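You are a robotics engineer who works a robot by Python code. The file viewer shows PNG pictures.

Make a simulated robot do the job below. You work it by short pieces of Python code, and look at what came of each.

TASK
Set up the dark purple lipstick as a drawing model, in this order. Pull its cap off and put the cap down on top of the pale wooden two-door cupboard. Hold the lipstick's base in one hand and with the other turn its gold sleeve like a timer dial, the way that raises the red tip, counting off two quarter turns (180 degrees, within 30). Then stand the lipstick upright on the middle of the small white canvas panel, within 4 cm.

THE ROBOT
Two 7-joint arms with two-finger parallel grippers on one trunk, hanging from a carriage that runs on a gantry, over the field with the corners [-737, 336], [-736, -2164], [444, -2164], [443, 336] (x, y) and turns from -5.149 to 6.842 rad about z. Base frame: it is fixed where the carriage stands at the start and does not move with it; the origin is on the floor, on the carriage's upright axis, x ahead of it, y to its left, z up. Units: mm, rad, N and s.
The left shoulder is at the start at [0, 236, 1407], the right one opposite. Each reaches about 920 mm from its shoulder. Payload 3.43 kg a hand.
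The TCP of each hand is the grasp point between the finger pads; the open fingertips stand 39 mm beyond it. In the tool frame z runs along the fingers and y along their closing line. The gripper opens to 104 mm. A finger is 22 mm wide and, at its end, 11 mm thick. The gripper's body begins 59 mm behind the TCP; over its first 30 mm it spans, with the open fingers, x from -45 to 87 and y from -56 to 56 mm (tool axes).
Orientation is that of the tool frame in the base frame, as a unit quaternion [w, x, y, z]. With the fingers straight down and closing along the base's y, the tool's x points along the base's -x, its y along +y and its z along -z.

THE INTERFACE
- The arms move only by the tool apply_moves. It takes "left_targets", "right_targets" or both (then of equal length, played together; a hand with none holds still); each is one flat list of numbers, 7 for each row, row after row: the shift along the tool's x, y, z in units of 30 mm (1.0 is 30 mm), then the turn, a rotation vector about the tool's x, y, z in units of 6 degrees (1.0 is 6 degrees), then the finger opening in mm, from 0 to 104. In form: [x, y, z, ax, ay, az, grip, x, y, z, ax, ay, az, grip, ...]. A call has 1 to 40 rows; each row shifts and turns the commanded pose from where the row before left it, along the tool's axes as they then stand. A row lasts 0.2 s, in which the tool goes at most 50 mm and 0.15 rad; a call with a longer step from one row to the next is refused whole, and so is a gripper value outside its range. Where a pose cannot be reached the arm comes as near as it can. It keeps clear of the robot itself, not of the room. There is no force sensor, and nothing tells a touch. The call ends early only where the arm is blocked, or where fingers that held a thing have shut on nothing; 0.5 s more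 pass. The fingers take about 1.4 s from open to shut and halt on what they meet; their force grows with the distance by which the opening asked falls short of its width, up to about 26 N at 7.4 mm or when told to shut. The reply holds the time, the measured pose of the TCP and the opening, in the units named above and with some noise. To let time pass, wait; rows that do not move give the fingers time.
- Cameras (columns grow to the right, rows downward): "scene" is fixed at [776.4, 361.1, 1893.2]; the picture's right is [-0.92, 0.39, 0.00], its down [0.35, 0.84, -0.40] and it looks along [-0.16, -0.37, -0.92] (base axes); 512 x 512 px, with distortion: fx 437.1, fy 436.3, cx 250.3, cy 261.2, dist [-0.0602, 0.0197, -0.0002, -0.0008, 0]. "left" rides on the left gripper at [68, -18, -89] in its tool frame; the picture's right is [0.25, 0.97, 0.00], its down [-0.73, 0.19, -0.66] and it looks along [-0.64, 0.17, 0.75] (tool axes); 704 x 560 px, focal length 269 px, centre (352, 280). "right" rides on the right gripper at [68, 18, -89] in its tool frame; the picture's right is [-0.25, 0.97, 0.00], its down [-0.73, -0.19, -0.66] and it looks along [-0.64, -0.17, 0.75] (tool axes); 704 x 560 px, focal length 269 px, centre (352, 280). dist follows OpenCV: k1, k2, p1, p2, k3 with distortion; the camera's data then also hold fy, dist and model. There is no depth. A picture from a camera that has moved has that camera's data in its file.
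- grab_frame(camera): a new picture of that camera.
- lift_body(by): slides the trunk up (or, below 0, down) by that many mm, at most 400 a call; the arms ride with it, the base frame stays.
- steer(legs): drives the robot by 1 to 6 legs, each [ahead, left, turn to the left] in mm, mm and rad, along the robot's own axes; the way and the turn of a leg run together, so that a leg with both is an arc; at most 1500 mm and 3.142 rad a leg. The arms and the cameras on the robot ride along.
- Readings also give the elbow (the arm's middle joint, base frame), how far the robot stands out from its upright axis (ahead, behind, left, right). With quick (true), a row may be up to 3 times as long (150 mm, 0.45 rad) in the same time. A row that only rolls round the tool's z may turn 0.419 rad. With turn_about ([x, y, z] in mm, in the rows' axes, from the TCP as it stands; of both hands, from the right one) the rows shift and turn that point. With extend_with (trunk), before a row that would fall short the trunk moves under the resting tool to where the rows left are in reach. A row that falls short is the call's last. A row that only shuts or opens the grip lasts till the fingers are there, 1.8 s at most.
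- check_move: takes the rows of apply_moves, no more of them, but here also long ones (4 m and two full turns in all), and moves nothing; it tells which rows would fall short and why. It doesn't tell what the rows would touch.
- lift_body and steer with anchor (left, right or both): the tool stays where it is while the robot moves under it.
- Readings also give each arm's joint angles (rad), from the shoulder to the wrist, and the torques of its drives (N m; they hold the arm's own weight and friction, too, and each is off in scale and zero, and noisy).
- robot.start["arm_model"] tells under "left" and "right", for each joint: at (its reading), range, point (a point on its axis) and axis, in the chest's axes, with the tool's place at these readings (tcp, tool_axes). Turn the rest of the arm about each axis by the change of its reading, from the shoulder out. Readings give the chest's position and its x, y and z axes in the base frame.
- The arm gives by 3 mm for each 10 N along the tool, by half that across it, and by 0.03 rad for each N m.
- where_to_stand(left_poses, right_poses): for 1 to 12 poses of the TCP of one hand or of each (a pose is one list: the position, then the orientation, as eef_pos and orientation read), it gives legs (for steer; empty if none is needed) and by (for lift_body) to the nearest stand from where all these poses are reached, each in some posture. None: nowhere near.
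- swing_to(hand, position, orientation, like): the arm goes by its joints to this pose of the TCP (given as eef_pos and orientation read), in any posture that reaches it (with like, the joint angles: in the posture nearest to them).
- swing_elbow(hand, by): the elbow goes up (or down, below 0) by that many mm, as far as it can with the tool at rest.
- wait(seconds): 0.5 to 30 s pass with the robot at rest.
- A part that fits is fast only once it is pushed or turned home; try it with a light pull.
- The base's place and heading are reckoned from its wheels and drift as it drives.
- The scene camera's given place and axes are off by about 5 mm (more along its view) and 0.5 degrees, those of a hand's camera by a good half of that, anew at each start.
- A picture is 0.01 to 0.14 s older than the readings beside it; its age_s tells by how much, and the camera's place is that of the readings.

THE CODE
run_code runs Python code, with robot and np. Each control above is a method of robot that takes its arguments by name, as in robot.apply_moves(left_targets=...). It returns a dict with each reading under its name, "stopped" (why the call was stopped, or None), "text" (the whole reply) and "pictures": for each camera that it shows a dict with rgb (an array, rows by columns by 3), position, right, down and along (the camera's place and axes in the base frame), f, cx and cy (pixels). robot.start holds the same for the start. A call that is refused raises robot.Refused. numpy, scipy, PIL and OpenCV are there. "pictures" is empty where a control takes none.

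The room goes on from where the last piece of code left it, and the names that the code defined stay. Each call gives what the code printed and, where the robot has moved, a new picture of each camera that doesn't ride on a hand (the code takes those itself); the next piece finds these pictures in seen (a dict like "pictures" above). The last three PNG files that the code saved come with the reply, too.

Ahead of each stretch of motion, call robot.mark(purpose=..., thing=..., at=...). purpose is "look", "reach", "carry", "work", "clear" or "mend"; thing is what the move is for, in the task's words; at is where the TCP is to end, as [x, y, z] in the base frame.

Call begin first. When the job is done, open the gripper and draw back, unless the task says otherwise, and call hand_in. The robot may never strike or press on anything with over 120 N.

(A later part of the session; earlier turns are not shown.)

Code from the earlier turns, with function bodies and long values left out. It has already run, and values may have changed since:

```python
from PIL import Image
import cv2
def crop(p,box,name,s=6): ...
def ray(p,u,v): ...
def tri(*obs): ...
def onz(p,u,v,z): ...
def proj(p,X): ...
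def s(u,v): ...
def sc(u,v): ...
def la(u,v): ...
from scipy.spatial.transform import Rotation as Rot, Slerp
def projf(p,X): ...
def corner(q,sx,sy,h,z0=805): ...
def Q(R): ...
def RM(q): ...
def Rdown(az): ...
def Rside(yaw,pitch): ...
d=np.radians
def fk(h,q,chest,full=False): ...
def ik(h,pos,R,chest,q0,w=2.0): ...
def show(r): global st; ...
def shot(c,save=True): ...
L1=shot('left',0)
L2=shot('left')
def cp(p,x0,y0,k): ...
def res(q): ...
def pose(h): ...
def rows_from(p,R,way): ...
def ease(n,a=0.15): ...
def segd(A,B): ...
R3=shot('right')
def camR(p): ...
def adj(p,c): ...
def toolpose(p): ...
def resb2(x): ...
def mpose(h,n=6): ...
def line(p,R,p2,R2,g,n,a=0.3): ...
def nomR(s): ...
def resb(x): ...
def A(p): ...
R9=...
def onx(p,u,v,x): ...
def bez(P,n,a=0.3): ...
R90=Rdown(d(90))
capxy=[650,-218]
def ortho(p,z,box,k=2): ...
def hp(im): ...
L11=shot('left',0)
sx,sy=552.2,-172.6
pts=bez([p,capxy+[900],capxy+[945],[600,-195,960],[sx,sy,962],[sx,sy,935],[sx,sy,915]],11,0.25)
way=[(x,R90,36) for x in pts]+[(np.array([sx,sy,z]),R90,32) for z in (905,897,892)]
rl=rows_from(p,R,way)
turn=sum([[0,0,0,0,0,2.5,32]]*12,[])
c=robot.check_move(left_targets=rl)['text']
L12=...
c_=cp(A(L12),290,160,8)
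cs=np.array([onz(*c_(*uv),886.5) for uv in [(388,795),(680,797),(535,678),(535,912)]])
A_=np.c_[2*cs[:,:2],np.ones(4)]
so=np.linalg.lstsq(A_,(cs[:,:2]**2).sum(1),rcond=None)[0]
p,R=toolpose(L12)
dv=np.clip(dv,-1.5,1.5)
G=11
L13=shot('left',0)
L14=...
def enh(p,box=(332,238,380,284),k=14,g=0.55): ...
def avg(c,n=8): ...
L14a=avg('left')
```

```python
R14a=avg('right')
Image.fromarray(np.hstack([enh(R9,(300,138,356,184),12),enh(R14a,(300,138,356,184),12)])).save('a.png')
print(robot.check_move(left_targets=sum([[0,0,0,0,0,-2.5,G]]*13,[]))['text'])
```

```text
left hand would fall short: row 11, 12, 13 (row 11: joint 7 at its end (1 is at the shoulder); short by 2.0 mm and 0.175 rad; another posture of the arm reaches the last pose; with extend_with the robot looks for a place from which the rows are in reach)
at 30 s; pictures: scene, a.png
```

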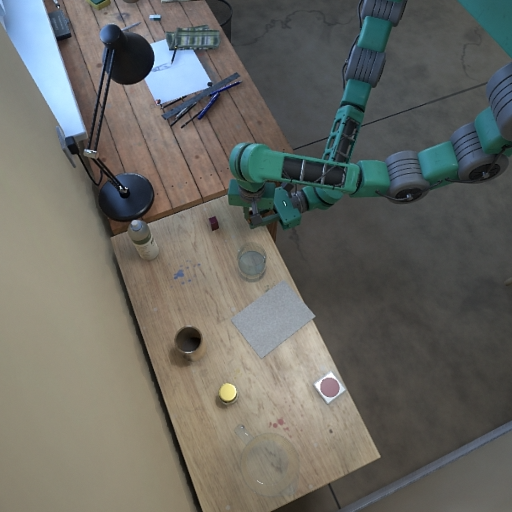

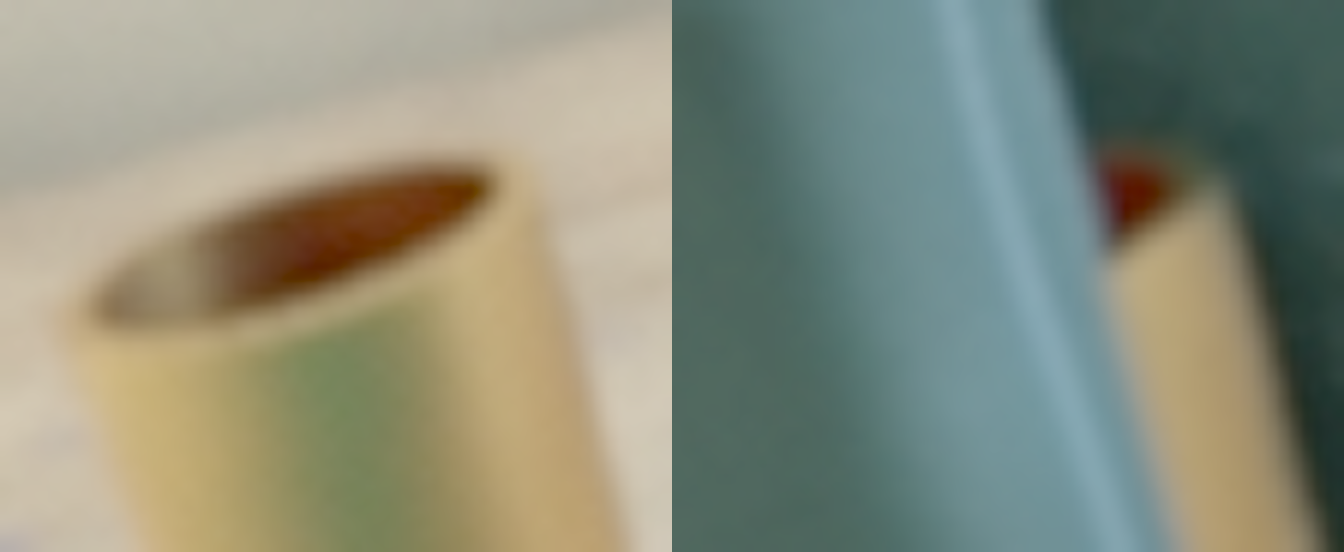

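```python
robot.mark(purpose='work',thing="gold sleeve",at=[sx,sy,890.5])
show(robot.apply_moves(left_targets=sum([[0,0,0,0,0,-a/6,G] for a in (6,11,11,11,6)],[])))
L15=avg('left',4);R15=shot('right',0);print(toolpose(L15))
Image.fromarray(np.hstack([enh(L14a),enh(L15)])).save('a.png');crop(R15,(230,60,470,360),'c.png',3)
```

```text
stopped None t 31.6
left [553.4, -173.3, 892.0] [0.001, 0.608, 0.794, 0.0] g 15.4 q [-0.351, 0.155, 0.548, 1.213, 2.176, 2.477, 1.22] tau [1.32, 17.25, 16.69, 10.38, -0.53, -0.26, -0.04]
right [542.6, -172.0, 846.2] [-0.002, 0.708, 0.002, 0.706] g 20.3 q [-0.826, -0.387, 0.862, 0.794, 1.035, 1.004, 1.705] tau [0.49, 8.67, 14.33, 9.12, -0.66, 0.54, 0.02]
chest [61.3, -228.1, 1270.3] [60.8, -230.0, 0.001]
(array([ 555.579, -173.29 ,  890.827]), array([[-0.262,  0.965, -0.   ],
       [ 0.965,  0.262, -0.   ],
       [-0.   , -0.   , -1.   ]]))
at 32 s; pictures: scene, a.png, c.png
```

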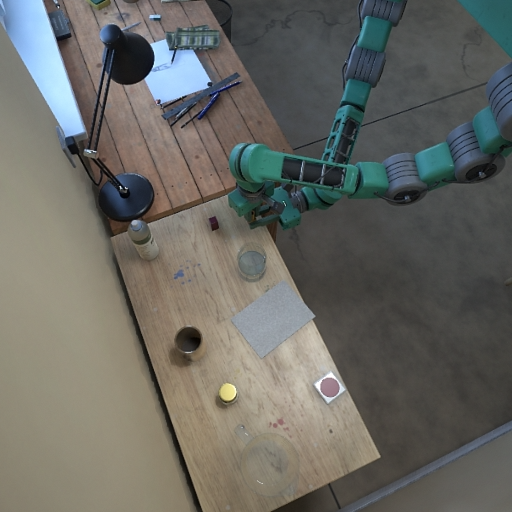

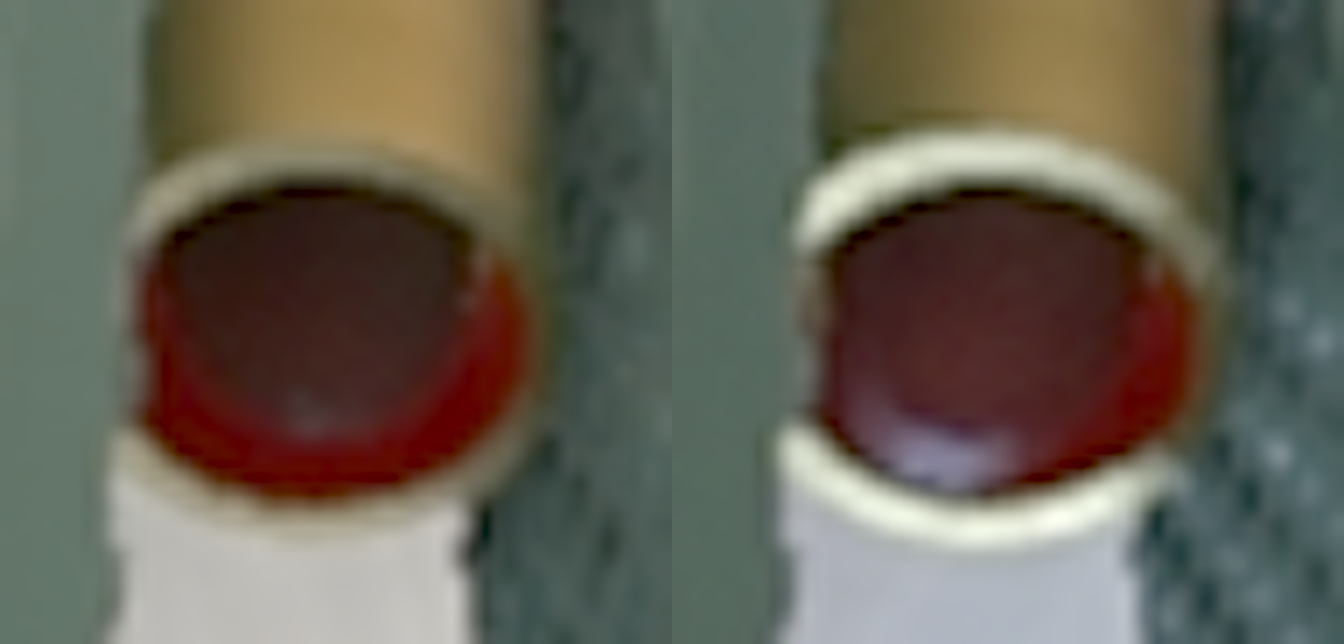

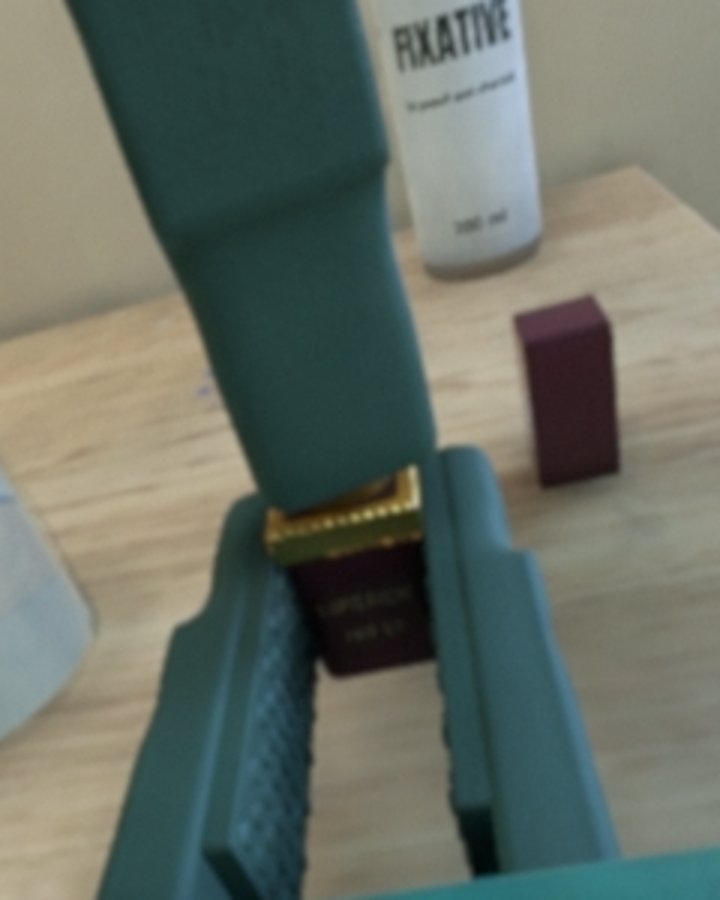

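```python
p,R=toolpose(L15)
def az(R): return np.degrees(np.arctan2(R[1,0],R[0,0]))
def turnway(p,R,angs,g,sh=(0,0,0)):
    cum=np.cumsum(angs);return [(p+np.array(sh)*c/cum[-1],Rot.from_rotvec([0,0,d(c)]).as_matrix()@R,g) for c in cum]
show(robot.apply_moves(left_targets=rows_from(p,R,turnway(p,R,(6,11,11,11,6),G,(-1.6,-1.1,-0.6)))))
L16=avg('left',4);R16=shot('right',0);print(toolpose(L16),az(toolpose(L16)[1])-az(toolpose(L14)[1]))
Image.fromarray(np.hstack([enh(L15,(325,230,390,300),10),enh(L16,(325,230,390,300),10)])).save('a.png');crop(R16,(230,60,470,360),'c.png',3);Image.fromarray(L16['rgb']).save('left.png')
```

```text
stopped None t 33.0
left [552.6, -173.0, 890.3] [0.002, 0.257, 0.966, 0.003] g 15.5 q [-0.354, 0.199, 0.442, 1.299, 2.145, 2.508, 1.986] tau [-0.17, 15.87, 16.09, 9.87, 0.35, 0.44, -0.07]
right [540.9, -174.0, 844.5] [-0.004, 0.707, 0.001, 0.707] g 20.3 q [-0.829, -0.391, 0.859, 0.796, 1.028, 1.011, 1.712] tau [0.29, 11.0, 14.72, 9.45, -0.69, -0.03, -0.06]
chest [61.2, -228.1, 1270.3] [60.8, -230.0, 0.001]
(array([ 551.479, -173.941,  889.042]), array([[-0.87 ,  0.493,  0.004],
       [ 0.494,  0.87 ,  0.003],
       [-0.002,  0.005, -1.   ]])) 90.16632725726187
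at 33 s; pictures: scene, a.png, c.png, left.png
```

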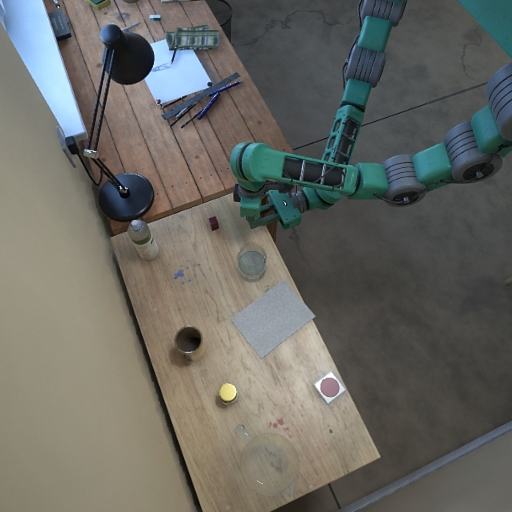

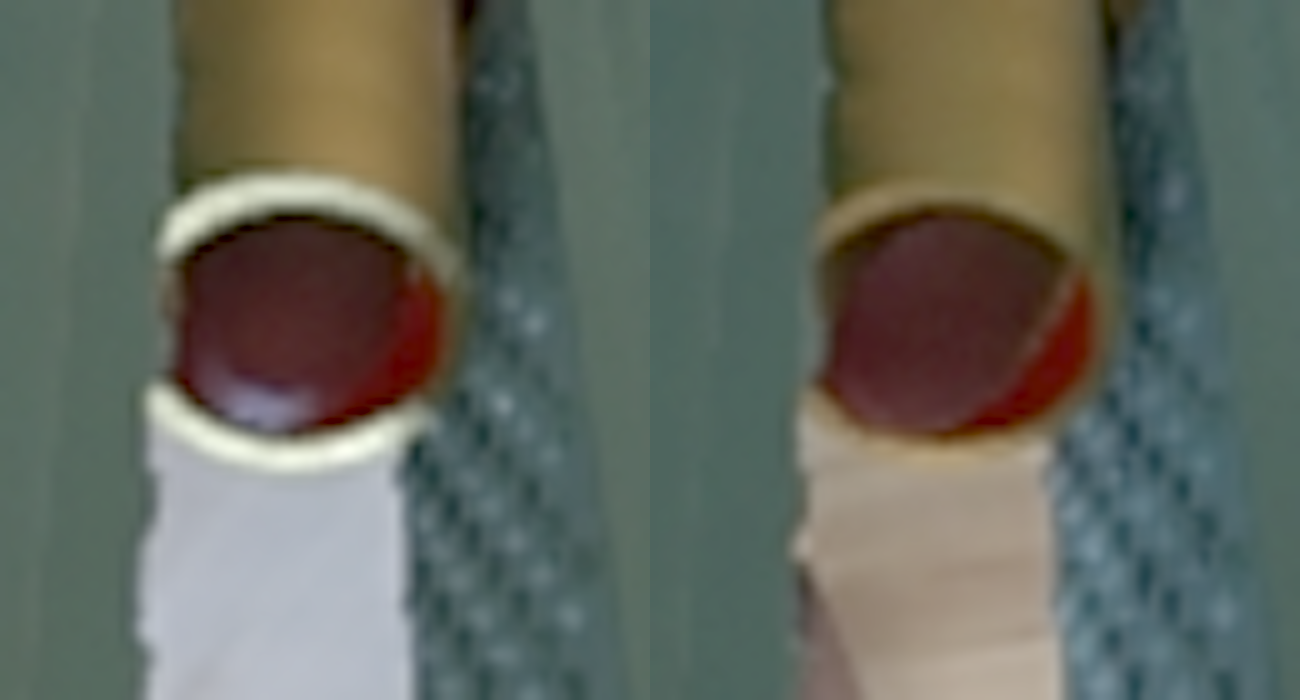

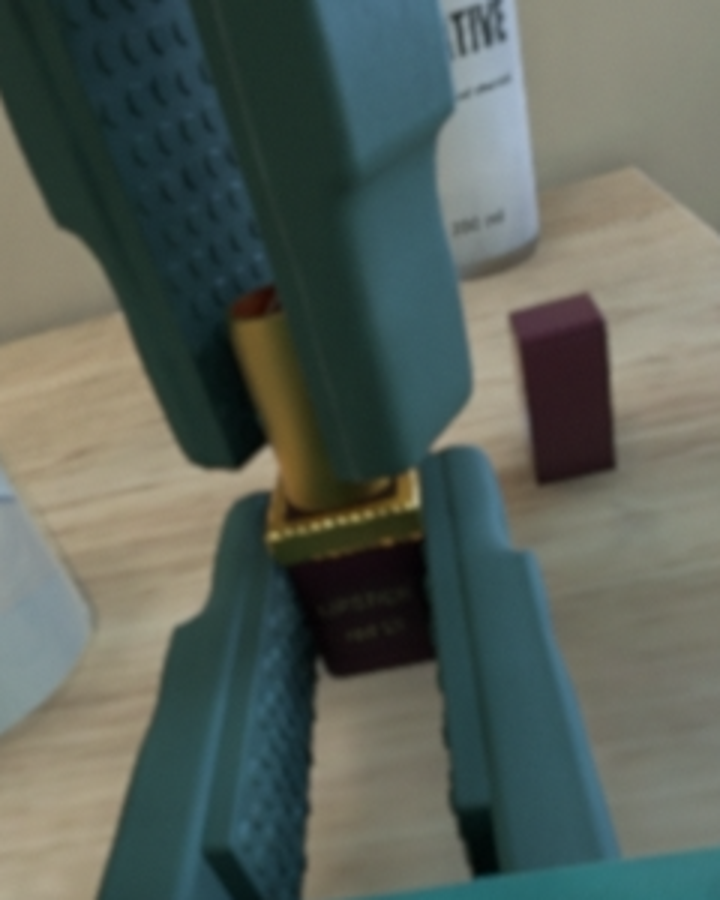

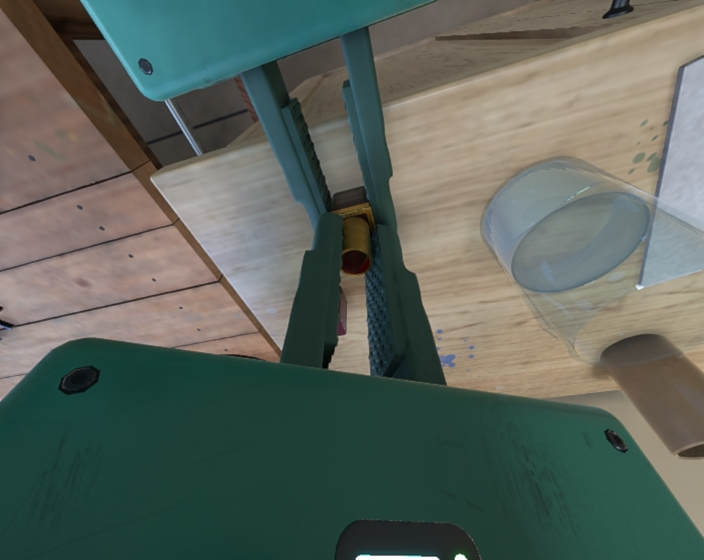

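```python
p,R=toolpose(L16)
robot.mark(purpose='reach',thing="gold sleeve",at=[sx,sy,890.5])
rl=[0,0,0,0,0,0,26]+rows_from(p,R,turnway(p,R,(-10,-18,-20,-20,-14,-8),26,(0.2,0.4,0.5)))
show(robot.apply_moves(left_targets=rl))
L17=avg('left',6);R17=avg('right',4);print(toolpose(L17),az(toolpose(L17)[1]))
Image.fromarray(np.hstack([enh(L14a,(325,230,390,300),10),enh(L17,(325,230,390,300),10)])).save('a.png')
Image.fromarray(np.vstack([np.hstack([enh(q,(300,138,356,184),10) for q in qq]) for qq in ((R9,R14a),(R16,R17))])).save('b.png')
```

```text
stopped None t 35.4
left [551.7, -173.4, 890.4] [0.005, 0.866, 0.5, 0.0] g 25.4 q [-0.351, 0.099, 0.654, 1.143, 2.222, 2.423, 0.476] tau [0.37, 16.24, 16.23, 9.73, 0.08, 0.01, -0.07]
right [540.7, -173.2, 845.6] [-0.003, 0.708, 0.001, 0.706] g 20.3 q [-0.827, -0.368, 0.812, 0.826, 1.033, 1.005, 1.707] tau [-0.32, 10.89, 14.69, 10.41, -1.0, 0.09, -0.03]
chest [62.4, -228.1, 1273.6] [60.8, -230.0, 0.001]
(array([ 552.503, -173.587,  891.595]), array([[ 0.497,  0.868,  0.003],
       [ 0.868, -0.497, -0.005],
       [-0.003,  0.005, -1.   ]])) 60.19952683157867
at 35 s; pictures: scene, a.png, b.png
```

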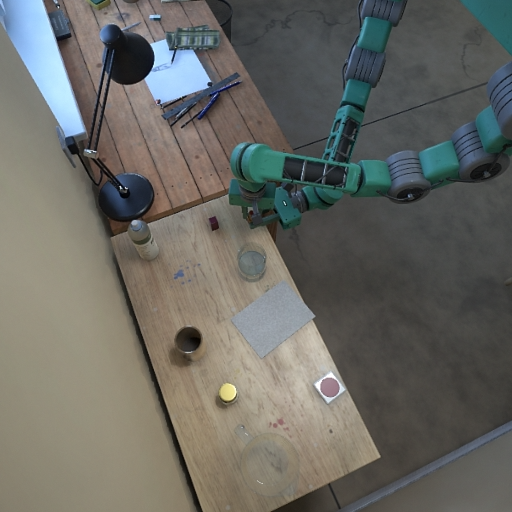

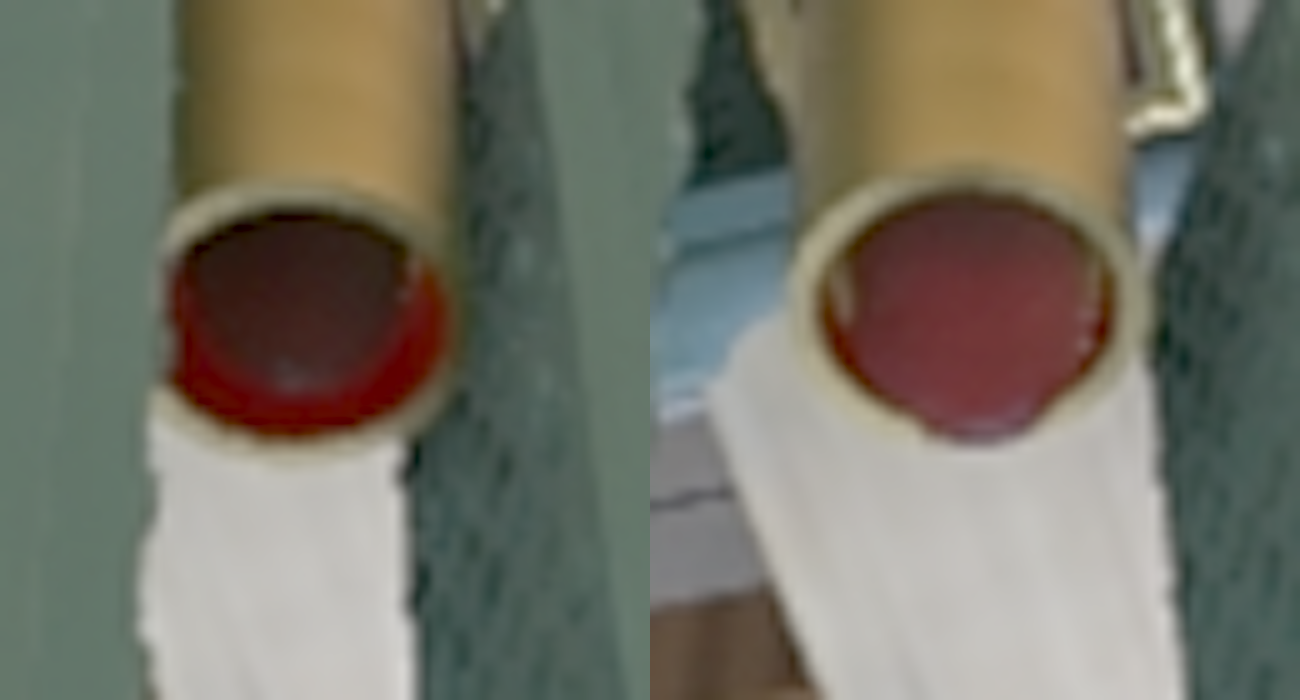

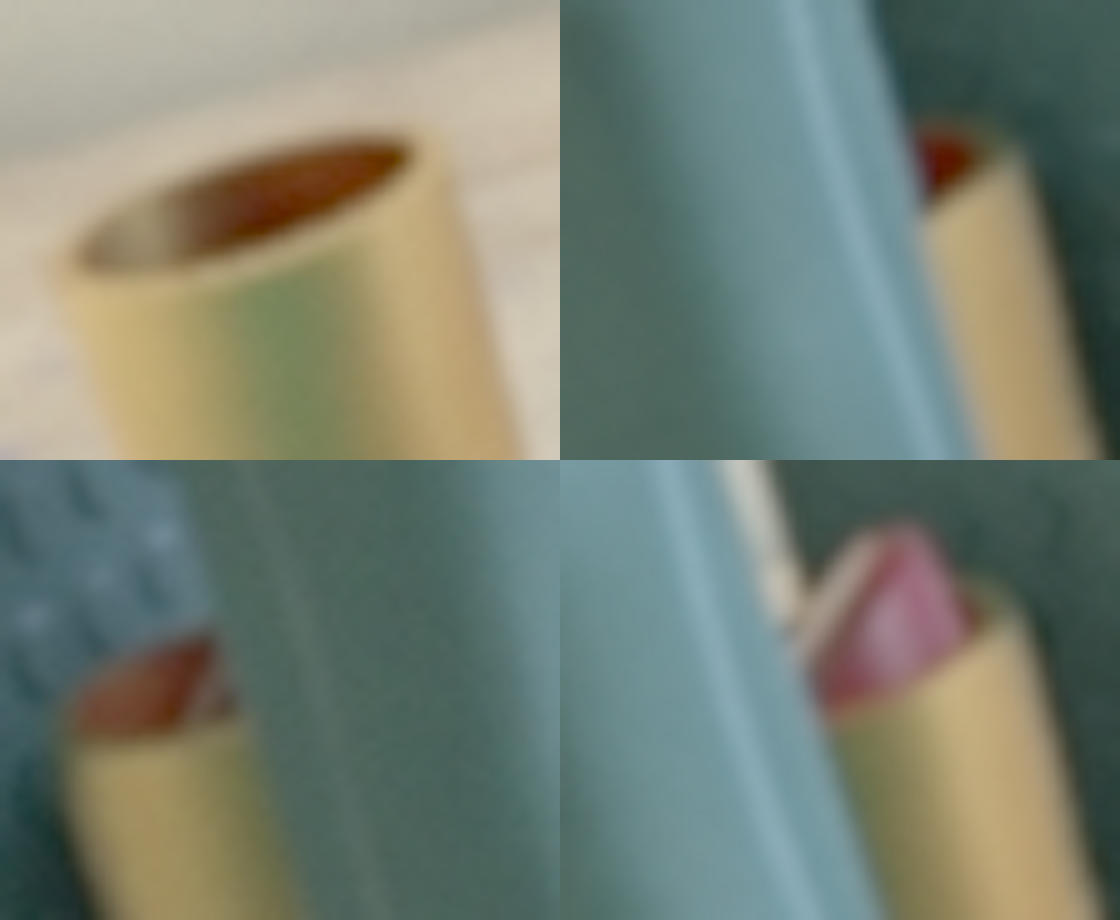

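```python
c_=cp(A(L17),325-65,230,10)
cs=np.array([onz(*c_(*uv),886.5) for uv in [(783,305),(1150,305),(967,158),(967,450)]])
A_=np.c_[2*cs[:,:2],np.ones(4)];so=np.linalg.lstsq(A_,(cs[:,:2]**2).sum(1),rcond=None)[0];print(so[:2],np.sqrt(so[2]+so[:2]@so[:2]))
p,R=toolpose(L17);dv=R.T@np.r_[so[:2]-p[:2],0];print(dv);dv=np.clip(dv,-1,1)*0.6
show(robot.apply_moves(left_targets=[dv[0]/30,dv[1]/30,0,0,0,0,21, 0,0,0,0,0,0,G]))
L18=shot('left',0);print(toolpose(L18)[0],az(toolpose(L18)[1]))
if 13<st['left_grip_width']<18:
    robot.mark(purpose='work',thing="gold sleeve",at=[sx,sy,890.5])
    p,R=toolpose(L18)
    show(robot.apply_moves(left_targets=rows_from(p,R,turnway(p,R,(6,11,12,13,13,13,12,10,6),G))))
    L19=avg('left',4);R19=avg('right',4);print(toolpose(L19),az(toolpose(L19)[1])-az(toolpose(L18)[1]))
    Image.fromarray(np.hstack([enh(L16,(325,230,390,300),10),enh(L19,(325,230,390,300),10)])).save('a.png');crop(R19,(230,60,470,360),'c.png',3)
```

```text
[ 553.209 -174.375] 7.978895618122957
[-0.333  1.005  0.007]
stopped None t 36.7
left [553.2, -173.3, 892.0] [0.003, 0.866, 0.5, -0.002] g 15.8 q [-0.351, 0.105, 0.651, 1.14, 2.222, 2.421, 0.476] tau [-0.19, 16.32, 16.55, 9.55, -0.01, -0.02, -0.09]
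right [540.8, -173.3, 845.6] [-0.004, 0.708, 0.002, 0.706] g 20.3 q [-0.827, -0.368, 0.812, 0.824, 1.033, 1.007, 1.707] tau [-0.27, 10.45, 15.32, 9.85, -0.95, 0.06, -0.01]
chest [62.4, -228.2, 1273.6] [60.8, -230.0, 0.001]
[ 553.002 -174.078  889.938] 60.0990583501392
stopped None t 38.9
left [553.1, -173.0, 892.2] [0.004, 0.208, 0.978, 0.002] g 15.8 q [-0.354, 0.201, 0.424, 1.309, 2.157, 2.492, 2.096] tau [-0.28, 15.47, 15.6, 10.29, 0.22, 0.48, -0.07]
right [540.3, -172.7, 844.3] [-0.004, 0.707, 0.001, 0.707] g 20.3 q [-0.829, -0.368, 0.812, 0.826, 1.03, 1.009, 1.709] tau [0.63, 9.99, 14.87, 10.52, -0.6, 0.05, -0.09]
chest [62.4, -228.2, 1273.6] [60.8, -230.0, 0.001]
(array([ 554.009, -174.009,  891.697]), array([[-0.913,  0.407,  0.009],
       [ 0.407,  0.913,  0.002],
       [-0.007,  0.005, -1.   ]])) 95.85614334539507
at 39 s; pictures: scene, a.png, c.png
```

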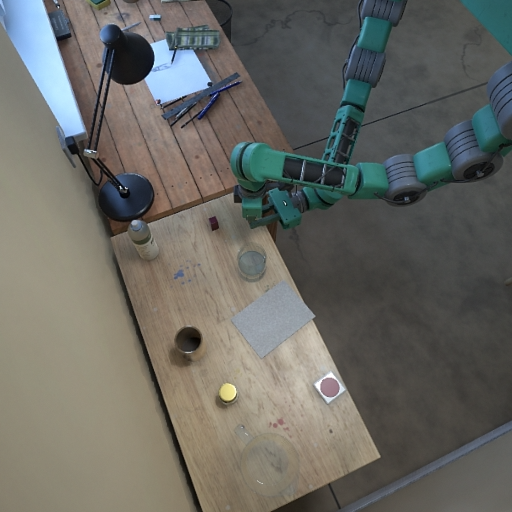

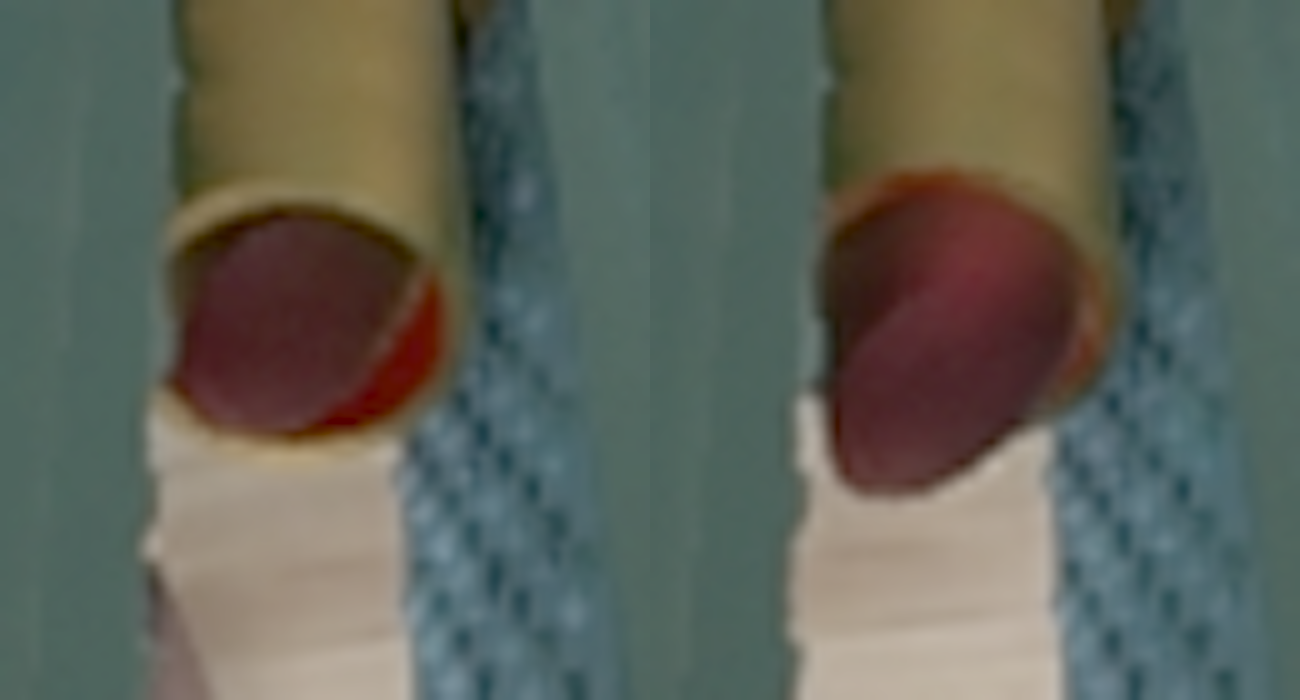

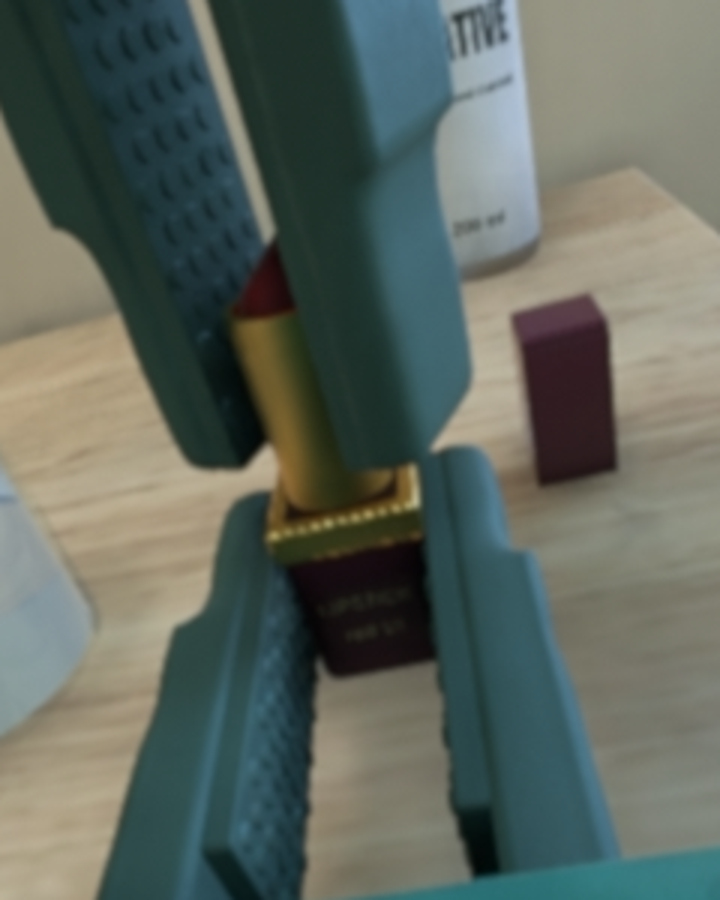

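```python
cs=np.array([onz(A(L1),u,v,804.5) for u,v in [(484,109),(588,108),(528,233)]]);cs2=np.array([onz(A(L2),u,v,804.5) for u,v in [(543,138),(696,138),(581,290)]])
print(cs,cs2);pc=((cs[0]+cs[2]+cs2[0]+cs2[2])/4)[:2];print(pc)
gl=np.array([onz(A(L16),u,v,801.2) for u,v in [(481,225),(560,157),(510,178)]]);print(gl)
p,R=toolpose(L19)
pts=bez([p,[535,-160,915],[455,-70,925],[490,70,925],[pc[0],pc[1],925],[pc[0],pc[1],878]],16,0.25)
print(np.round(pts),min(np.linalg.norm(x[:2]-[601,-55]) for x in pts))
rl=rows_from(p,R,[(x,R,G) for x in pts])
ok=min(np.linalg.norm(x[:2]-[601,-55]) for x in pts)>85
if ok:
    robot.mark(purpose='clear',thing="lipstick's base",at=[420,-200,845])
    show(robot.apply_moves(right_targets=[0,0,0,0,0,0,38]+sum([[0,y/30,-z/30,0,0,0,60] for y,z in ((0,10),(0,22),(3,30),(10,30),(10,20),(4,9))],[])))
    L20=shot('left');R20=shot('right')
    c=robot.check_move(left_targets=rl)['text'];print(c)
    if 'every row' in c and 14<st['left_grip_width']<17:
        robot.mark(purpose='carry',thing="dark purple lipstick",at=[float(pc[0]),float(pc[1]),864.5])
        show(robot.apply_moves(left_targets=rl))
        L21=shot('left');R21=shot('right',0);print(toolpose(L21));Image.fromarray(R21['rgb']).save('a.png')
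```

```text
[[537.    5.  804.5]
 [503.5 129.3 804.5]
 [675.8 177.2 804.5]] [[537.6   4.1 804.5]
 [504.5 131.2 804.5]
 [677.3 178.6 804.5]]
[606.925  91.225]
[[606.2 -89.8 801.2]
 [568.7 -44.4 801.2]
 [574.5 -73.1 801.2]]
[[ 548. -168.  897.]
 [ 539. -158.  903.]
 [ 528. -143.  908.]
 [ 518. -122.  912.]
 [ 510.  -97.  916.]
 [ 506.  -72.  918.]
 [ 505.  -46.  920.]
 [ 508.  -20.  921.]
 [ 516.    5.  921.]
 [ 528.   28.  920.]
 [ 543.   49.  918.]
 [ 561.   67.  914.]
 [ 580.   80.  907.]
 [ 596.   88.  899.]
 [ 605.   91.  888.]
 [ 607.   91.  878.]] 96.46751643103278
stopped None t 42.1
left [553.2, -173.8, 890.7] [0.004, 0.209, 0.978, 0.001] g 15.8 q [-0.354, 0.199, 0.426, 1.309, 2.157, 2.494, 2.094] tau [0.08, 16.72, 15.46, 10.05, 0.2, 0.01, -0.12]
right [421.2, -198.9, 845.2] [-0.004, 0.709, -0.001, 0.705] g 59.9 q [-1.063, -0.73, 0.894, 1.091, 1.049, 1.274, 1.581] tau [0.04, 6.13, 12.68, 10.05, -1.12, -0.06, -0.04]
chest [62.4, -228.1, 1273.6] [60.8, -230.0, 0.001]
every row is in reach
stopped None t 45.7
left [605.4, 91.8, 876.9] [0.003, 0.208, 0.978, 0.002] g 15.3 q [0.154, 0.304, 0.37, 1.204, 2.246, 2.381, 1.672] tau [-0.39, 17.34, 16.13, 10.5, 0.08, 0.02, -0.09]
right [420.9, -199.2, 845.0] [-0.004, 0.709, 0.0, 0.705] g 59.9 q [-1.063, -0.737, 0.894, 1.105, 1.054, 1.272, 1.571] tau [0.17, 5.83, 13.02, 9.88, -1.15, -0.12, 0.04]
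chest [60.3, -229.0, 1271.4] [60.8, -230.0, 0.001]
(array([604.655,  92.231, 876.028]), array([[-0.914,  0.405,  0.009],
       [ 0.405,  0.914,  0.   ],
       [-0.008,  0.004, -1.   ]]))
at 46 s; pictures: scene, right.png, left.png, a.png
```

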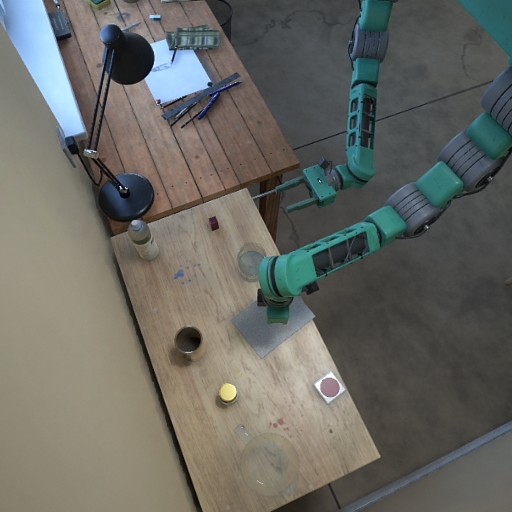

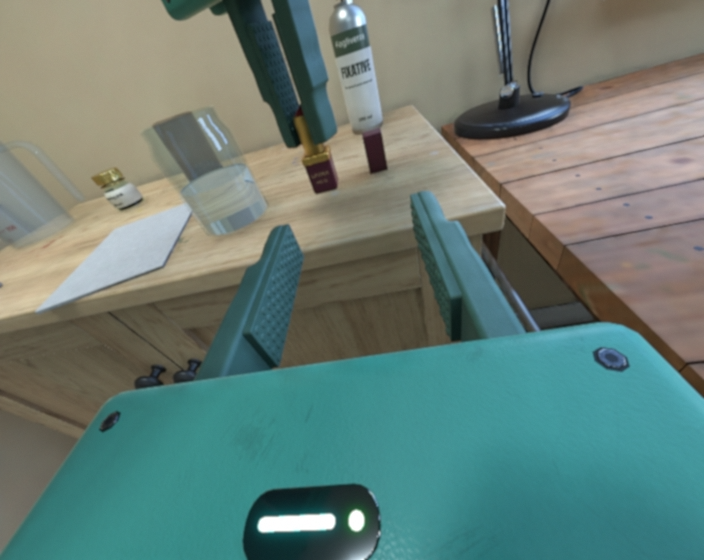

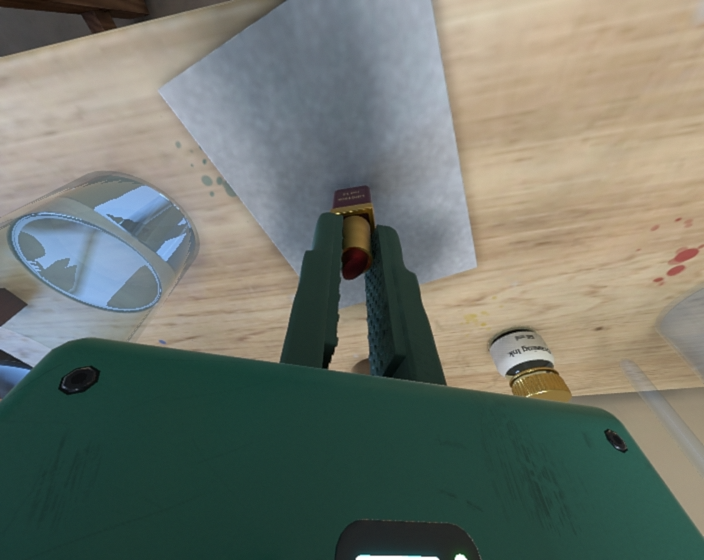

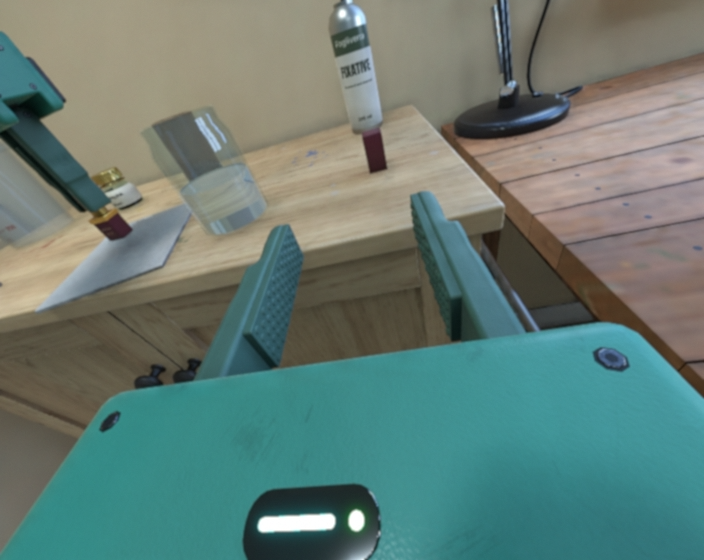

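```python
print(tri((A(L21),159,91),(A(L2),543,138),(A(L16),683,66),(A(R3),153,265) ),tri((A(L21),159,91),(A(L2),543,138),(A(L16),683,66)),tri((A(L21),477,267),(A(L2),581,290),(A(L1),528,233)))
crop(R9,(0,255,170,420),'a.png',6);crop(R21,(30,190,200,320),'b.png',6)
print(toolpose(L20)[0])
```

```text
(array([538.8,   3.2, 805.4]), [4.1, 1.3, 3.7, 7.5]) (array([537.2,   6. , 801.6]), [0.7, 0.5, 1.2]) (array([675.2, 175.1, 807.1]), [0.1, 0.4, 0.4])
[ 553.48  -173.999  891.599]
at 46 s; pictures: a.png, b.png
```

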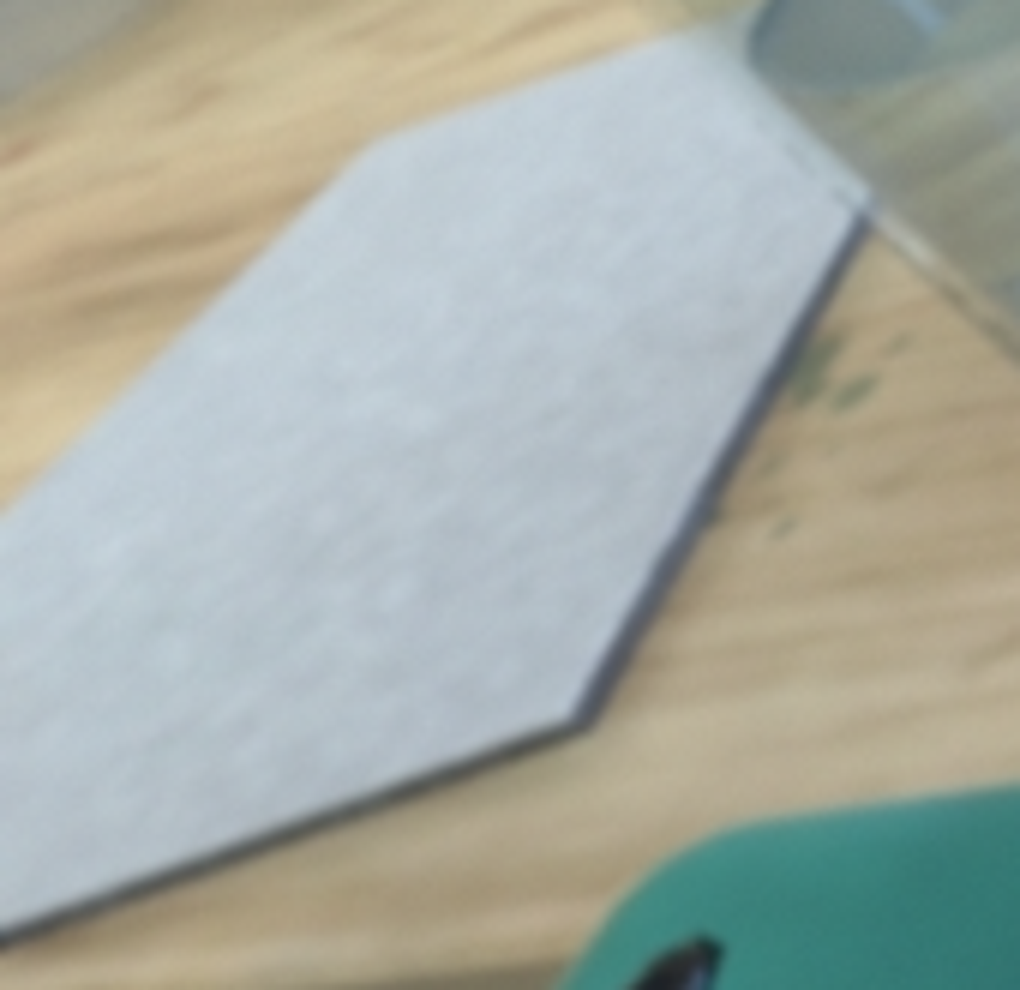

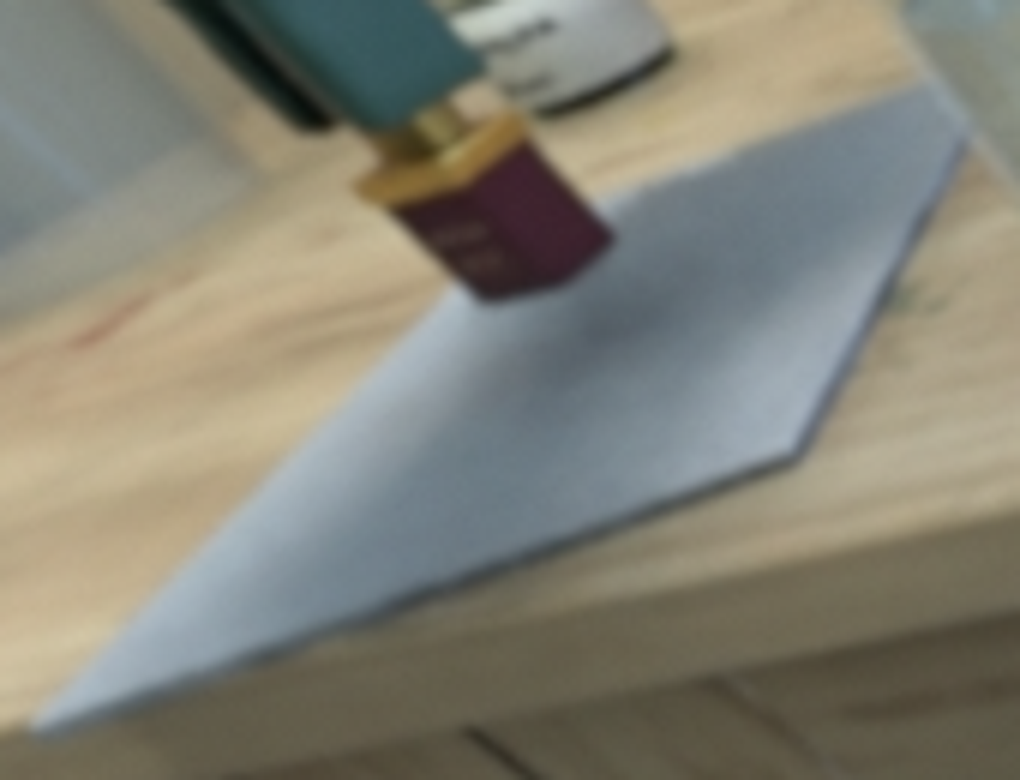

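```python
a=cp(A(R9),0,255,6);b0=onz(*a(590,733),801.2);print(b0,onx(*a(572,708),b0[0]))
p,R=toolpose(L21)
way=[(p+np.array([1.0*z/13,0,-z]),R,G) for z in (5,9,11.5,13)]
show(robot.apply_moves(left_targets=rows_from(p,R,way)))
L22=avg('left',4);R22=avg('right',4);print(toolpose(L22))
crop(R22,(70,190,170,280),'b.png',10)
Image.fromarray(np.hstack([enh(q,(315,165,395,295),7,0.8) for q in (L21,L22)])).save('a.png')
```

```text
[536.3   4.7 801.2] [536.3   2.1 805.8]
stopped None t 46.7
left [606.5, 91.4, 864.2] [0.004, 0.209, 0.978, 0.002] g 15.3 q [0.154, 0.311, 0.344, 1.196, 2.279, 2.332, 1.707] tau [-0.08, 17.67, 16.01, 9.93, 0.01, 0.03, -0.1]
right [420.8, -199.2, 845.0] [-0.004, 0.711, -0.001, 0.704] g 59.9 q [-1.063, -0.737, 0.894, 1.105, 1.054, 1.272, 1.571] tau [0.44, 5.15, 12.9, 9.73, -1.18, -0.07, 0.0]
chest [60.3, -229.0, 1271.4] [60.8, -230.0, 0.001]
(array([604.503,  92.123, 863.443]), array([[-0.913,  0.407,  0.008],
       [ 0.407,  0.913, -0.   ],
       [-0.007,  0.003, -1.   ]]))
at 47 s; pictures: scene, b.png, a.png
```

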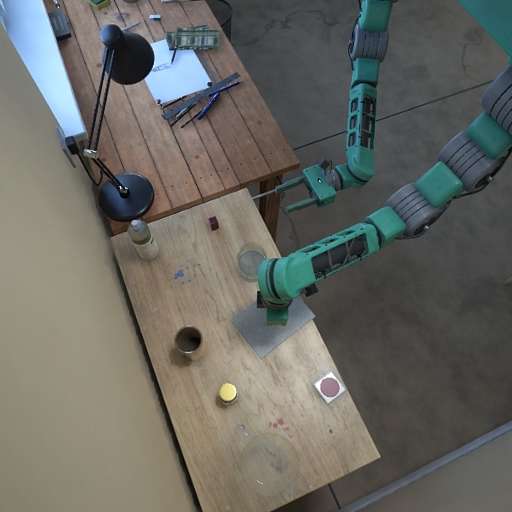

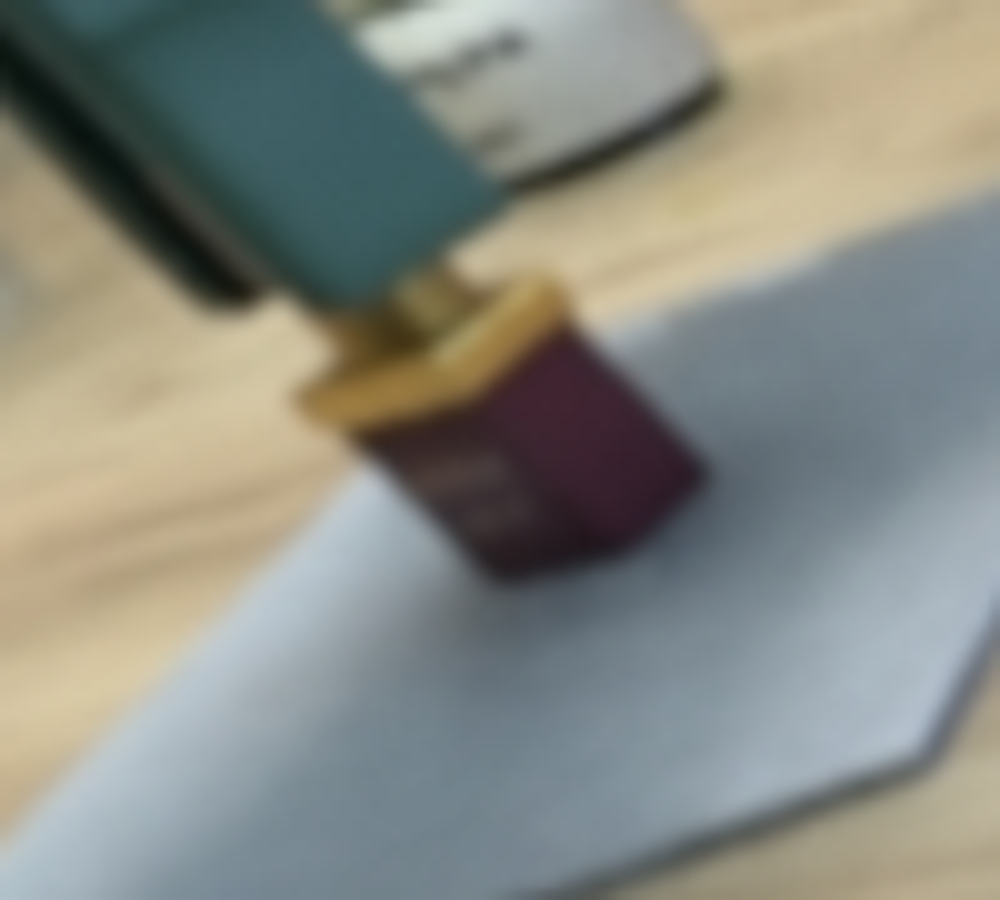

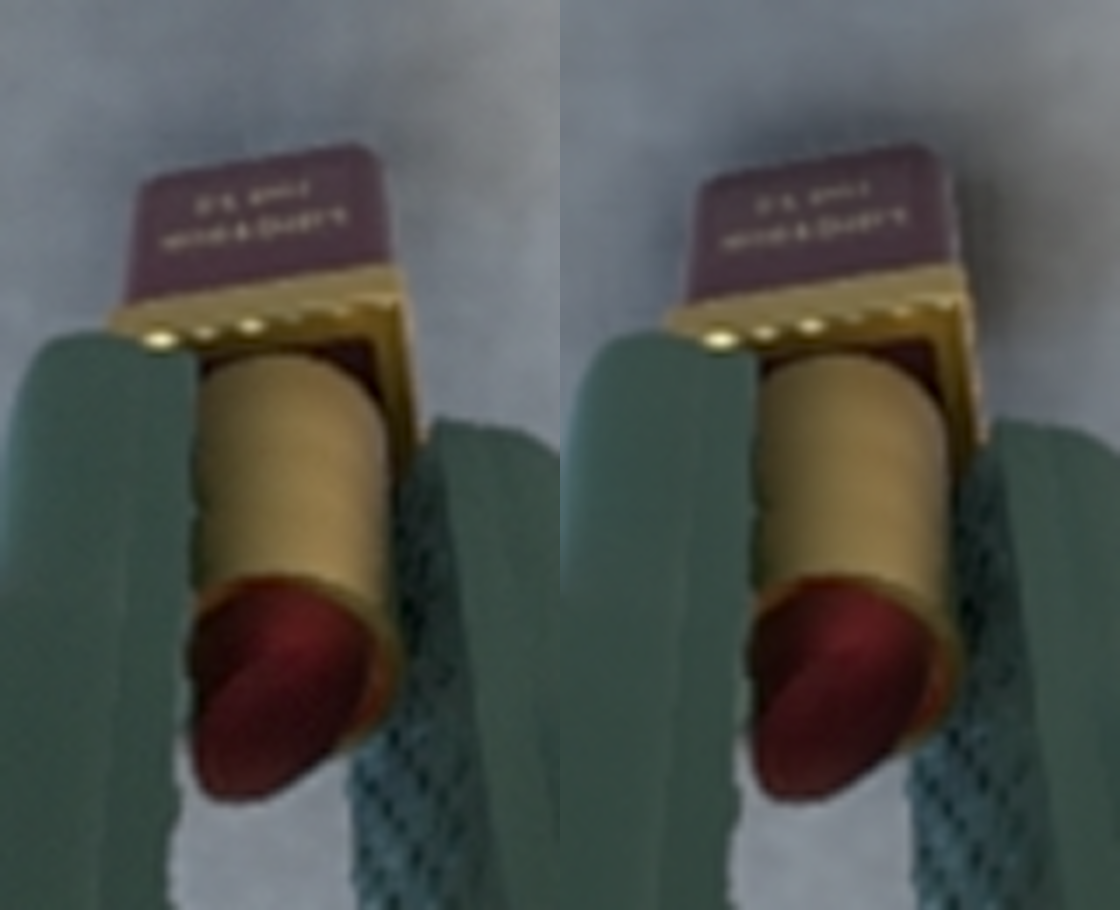

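```python
for i in range(2):
    show(robot.apply_moves(left_targets=[0,0,1.3/30,0,0,0,G]))
    t_=st['left_joint torques']
    if t_[1]+t_[2]+t_[3]<43.8-1.8: break
L23=avg('left',4);R23=avg('right',4);print(toolpose(L23)[0])
crop(R23,(70,190,170,280),'b.png',10)
Image.fromarray(np.hstack([enh(q,(315,165,395,295),7,0.8) for q in (L22,L23)])).save('a.png')
```

```text
stopped None t 47.2
left [606.1, 90.5, 863.3] [0.004, 0.209, 0.978, 0.002] g 15.3 q [0.152, 0.314, 0.342, 1.194, 2.281, 2.33, 1.707] tau [0.07, 17.1, 14.45, 8.97, 0.09, -0.17, -0.04]
right [421.0, -199.1, 845.0] [-0.005, 0.71, 0.0, 0.704] g 59.9 q [-1.063, -0.737, 0.894, 1.105, 1.054, 1.272, 1.571] tau [0.48, 6.55, 12.6, 10.0, -1.15, -0.12, 0.02]
chest [60.4, -228.9, 1271.5] [60.8, -230.0, 0.001]
[604.991  92.089 863.232]
at 47 s; pictures: scene, b.png, a.png
```

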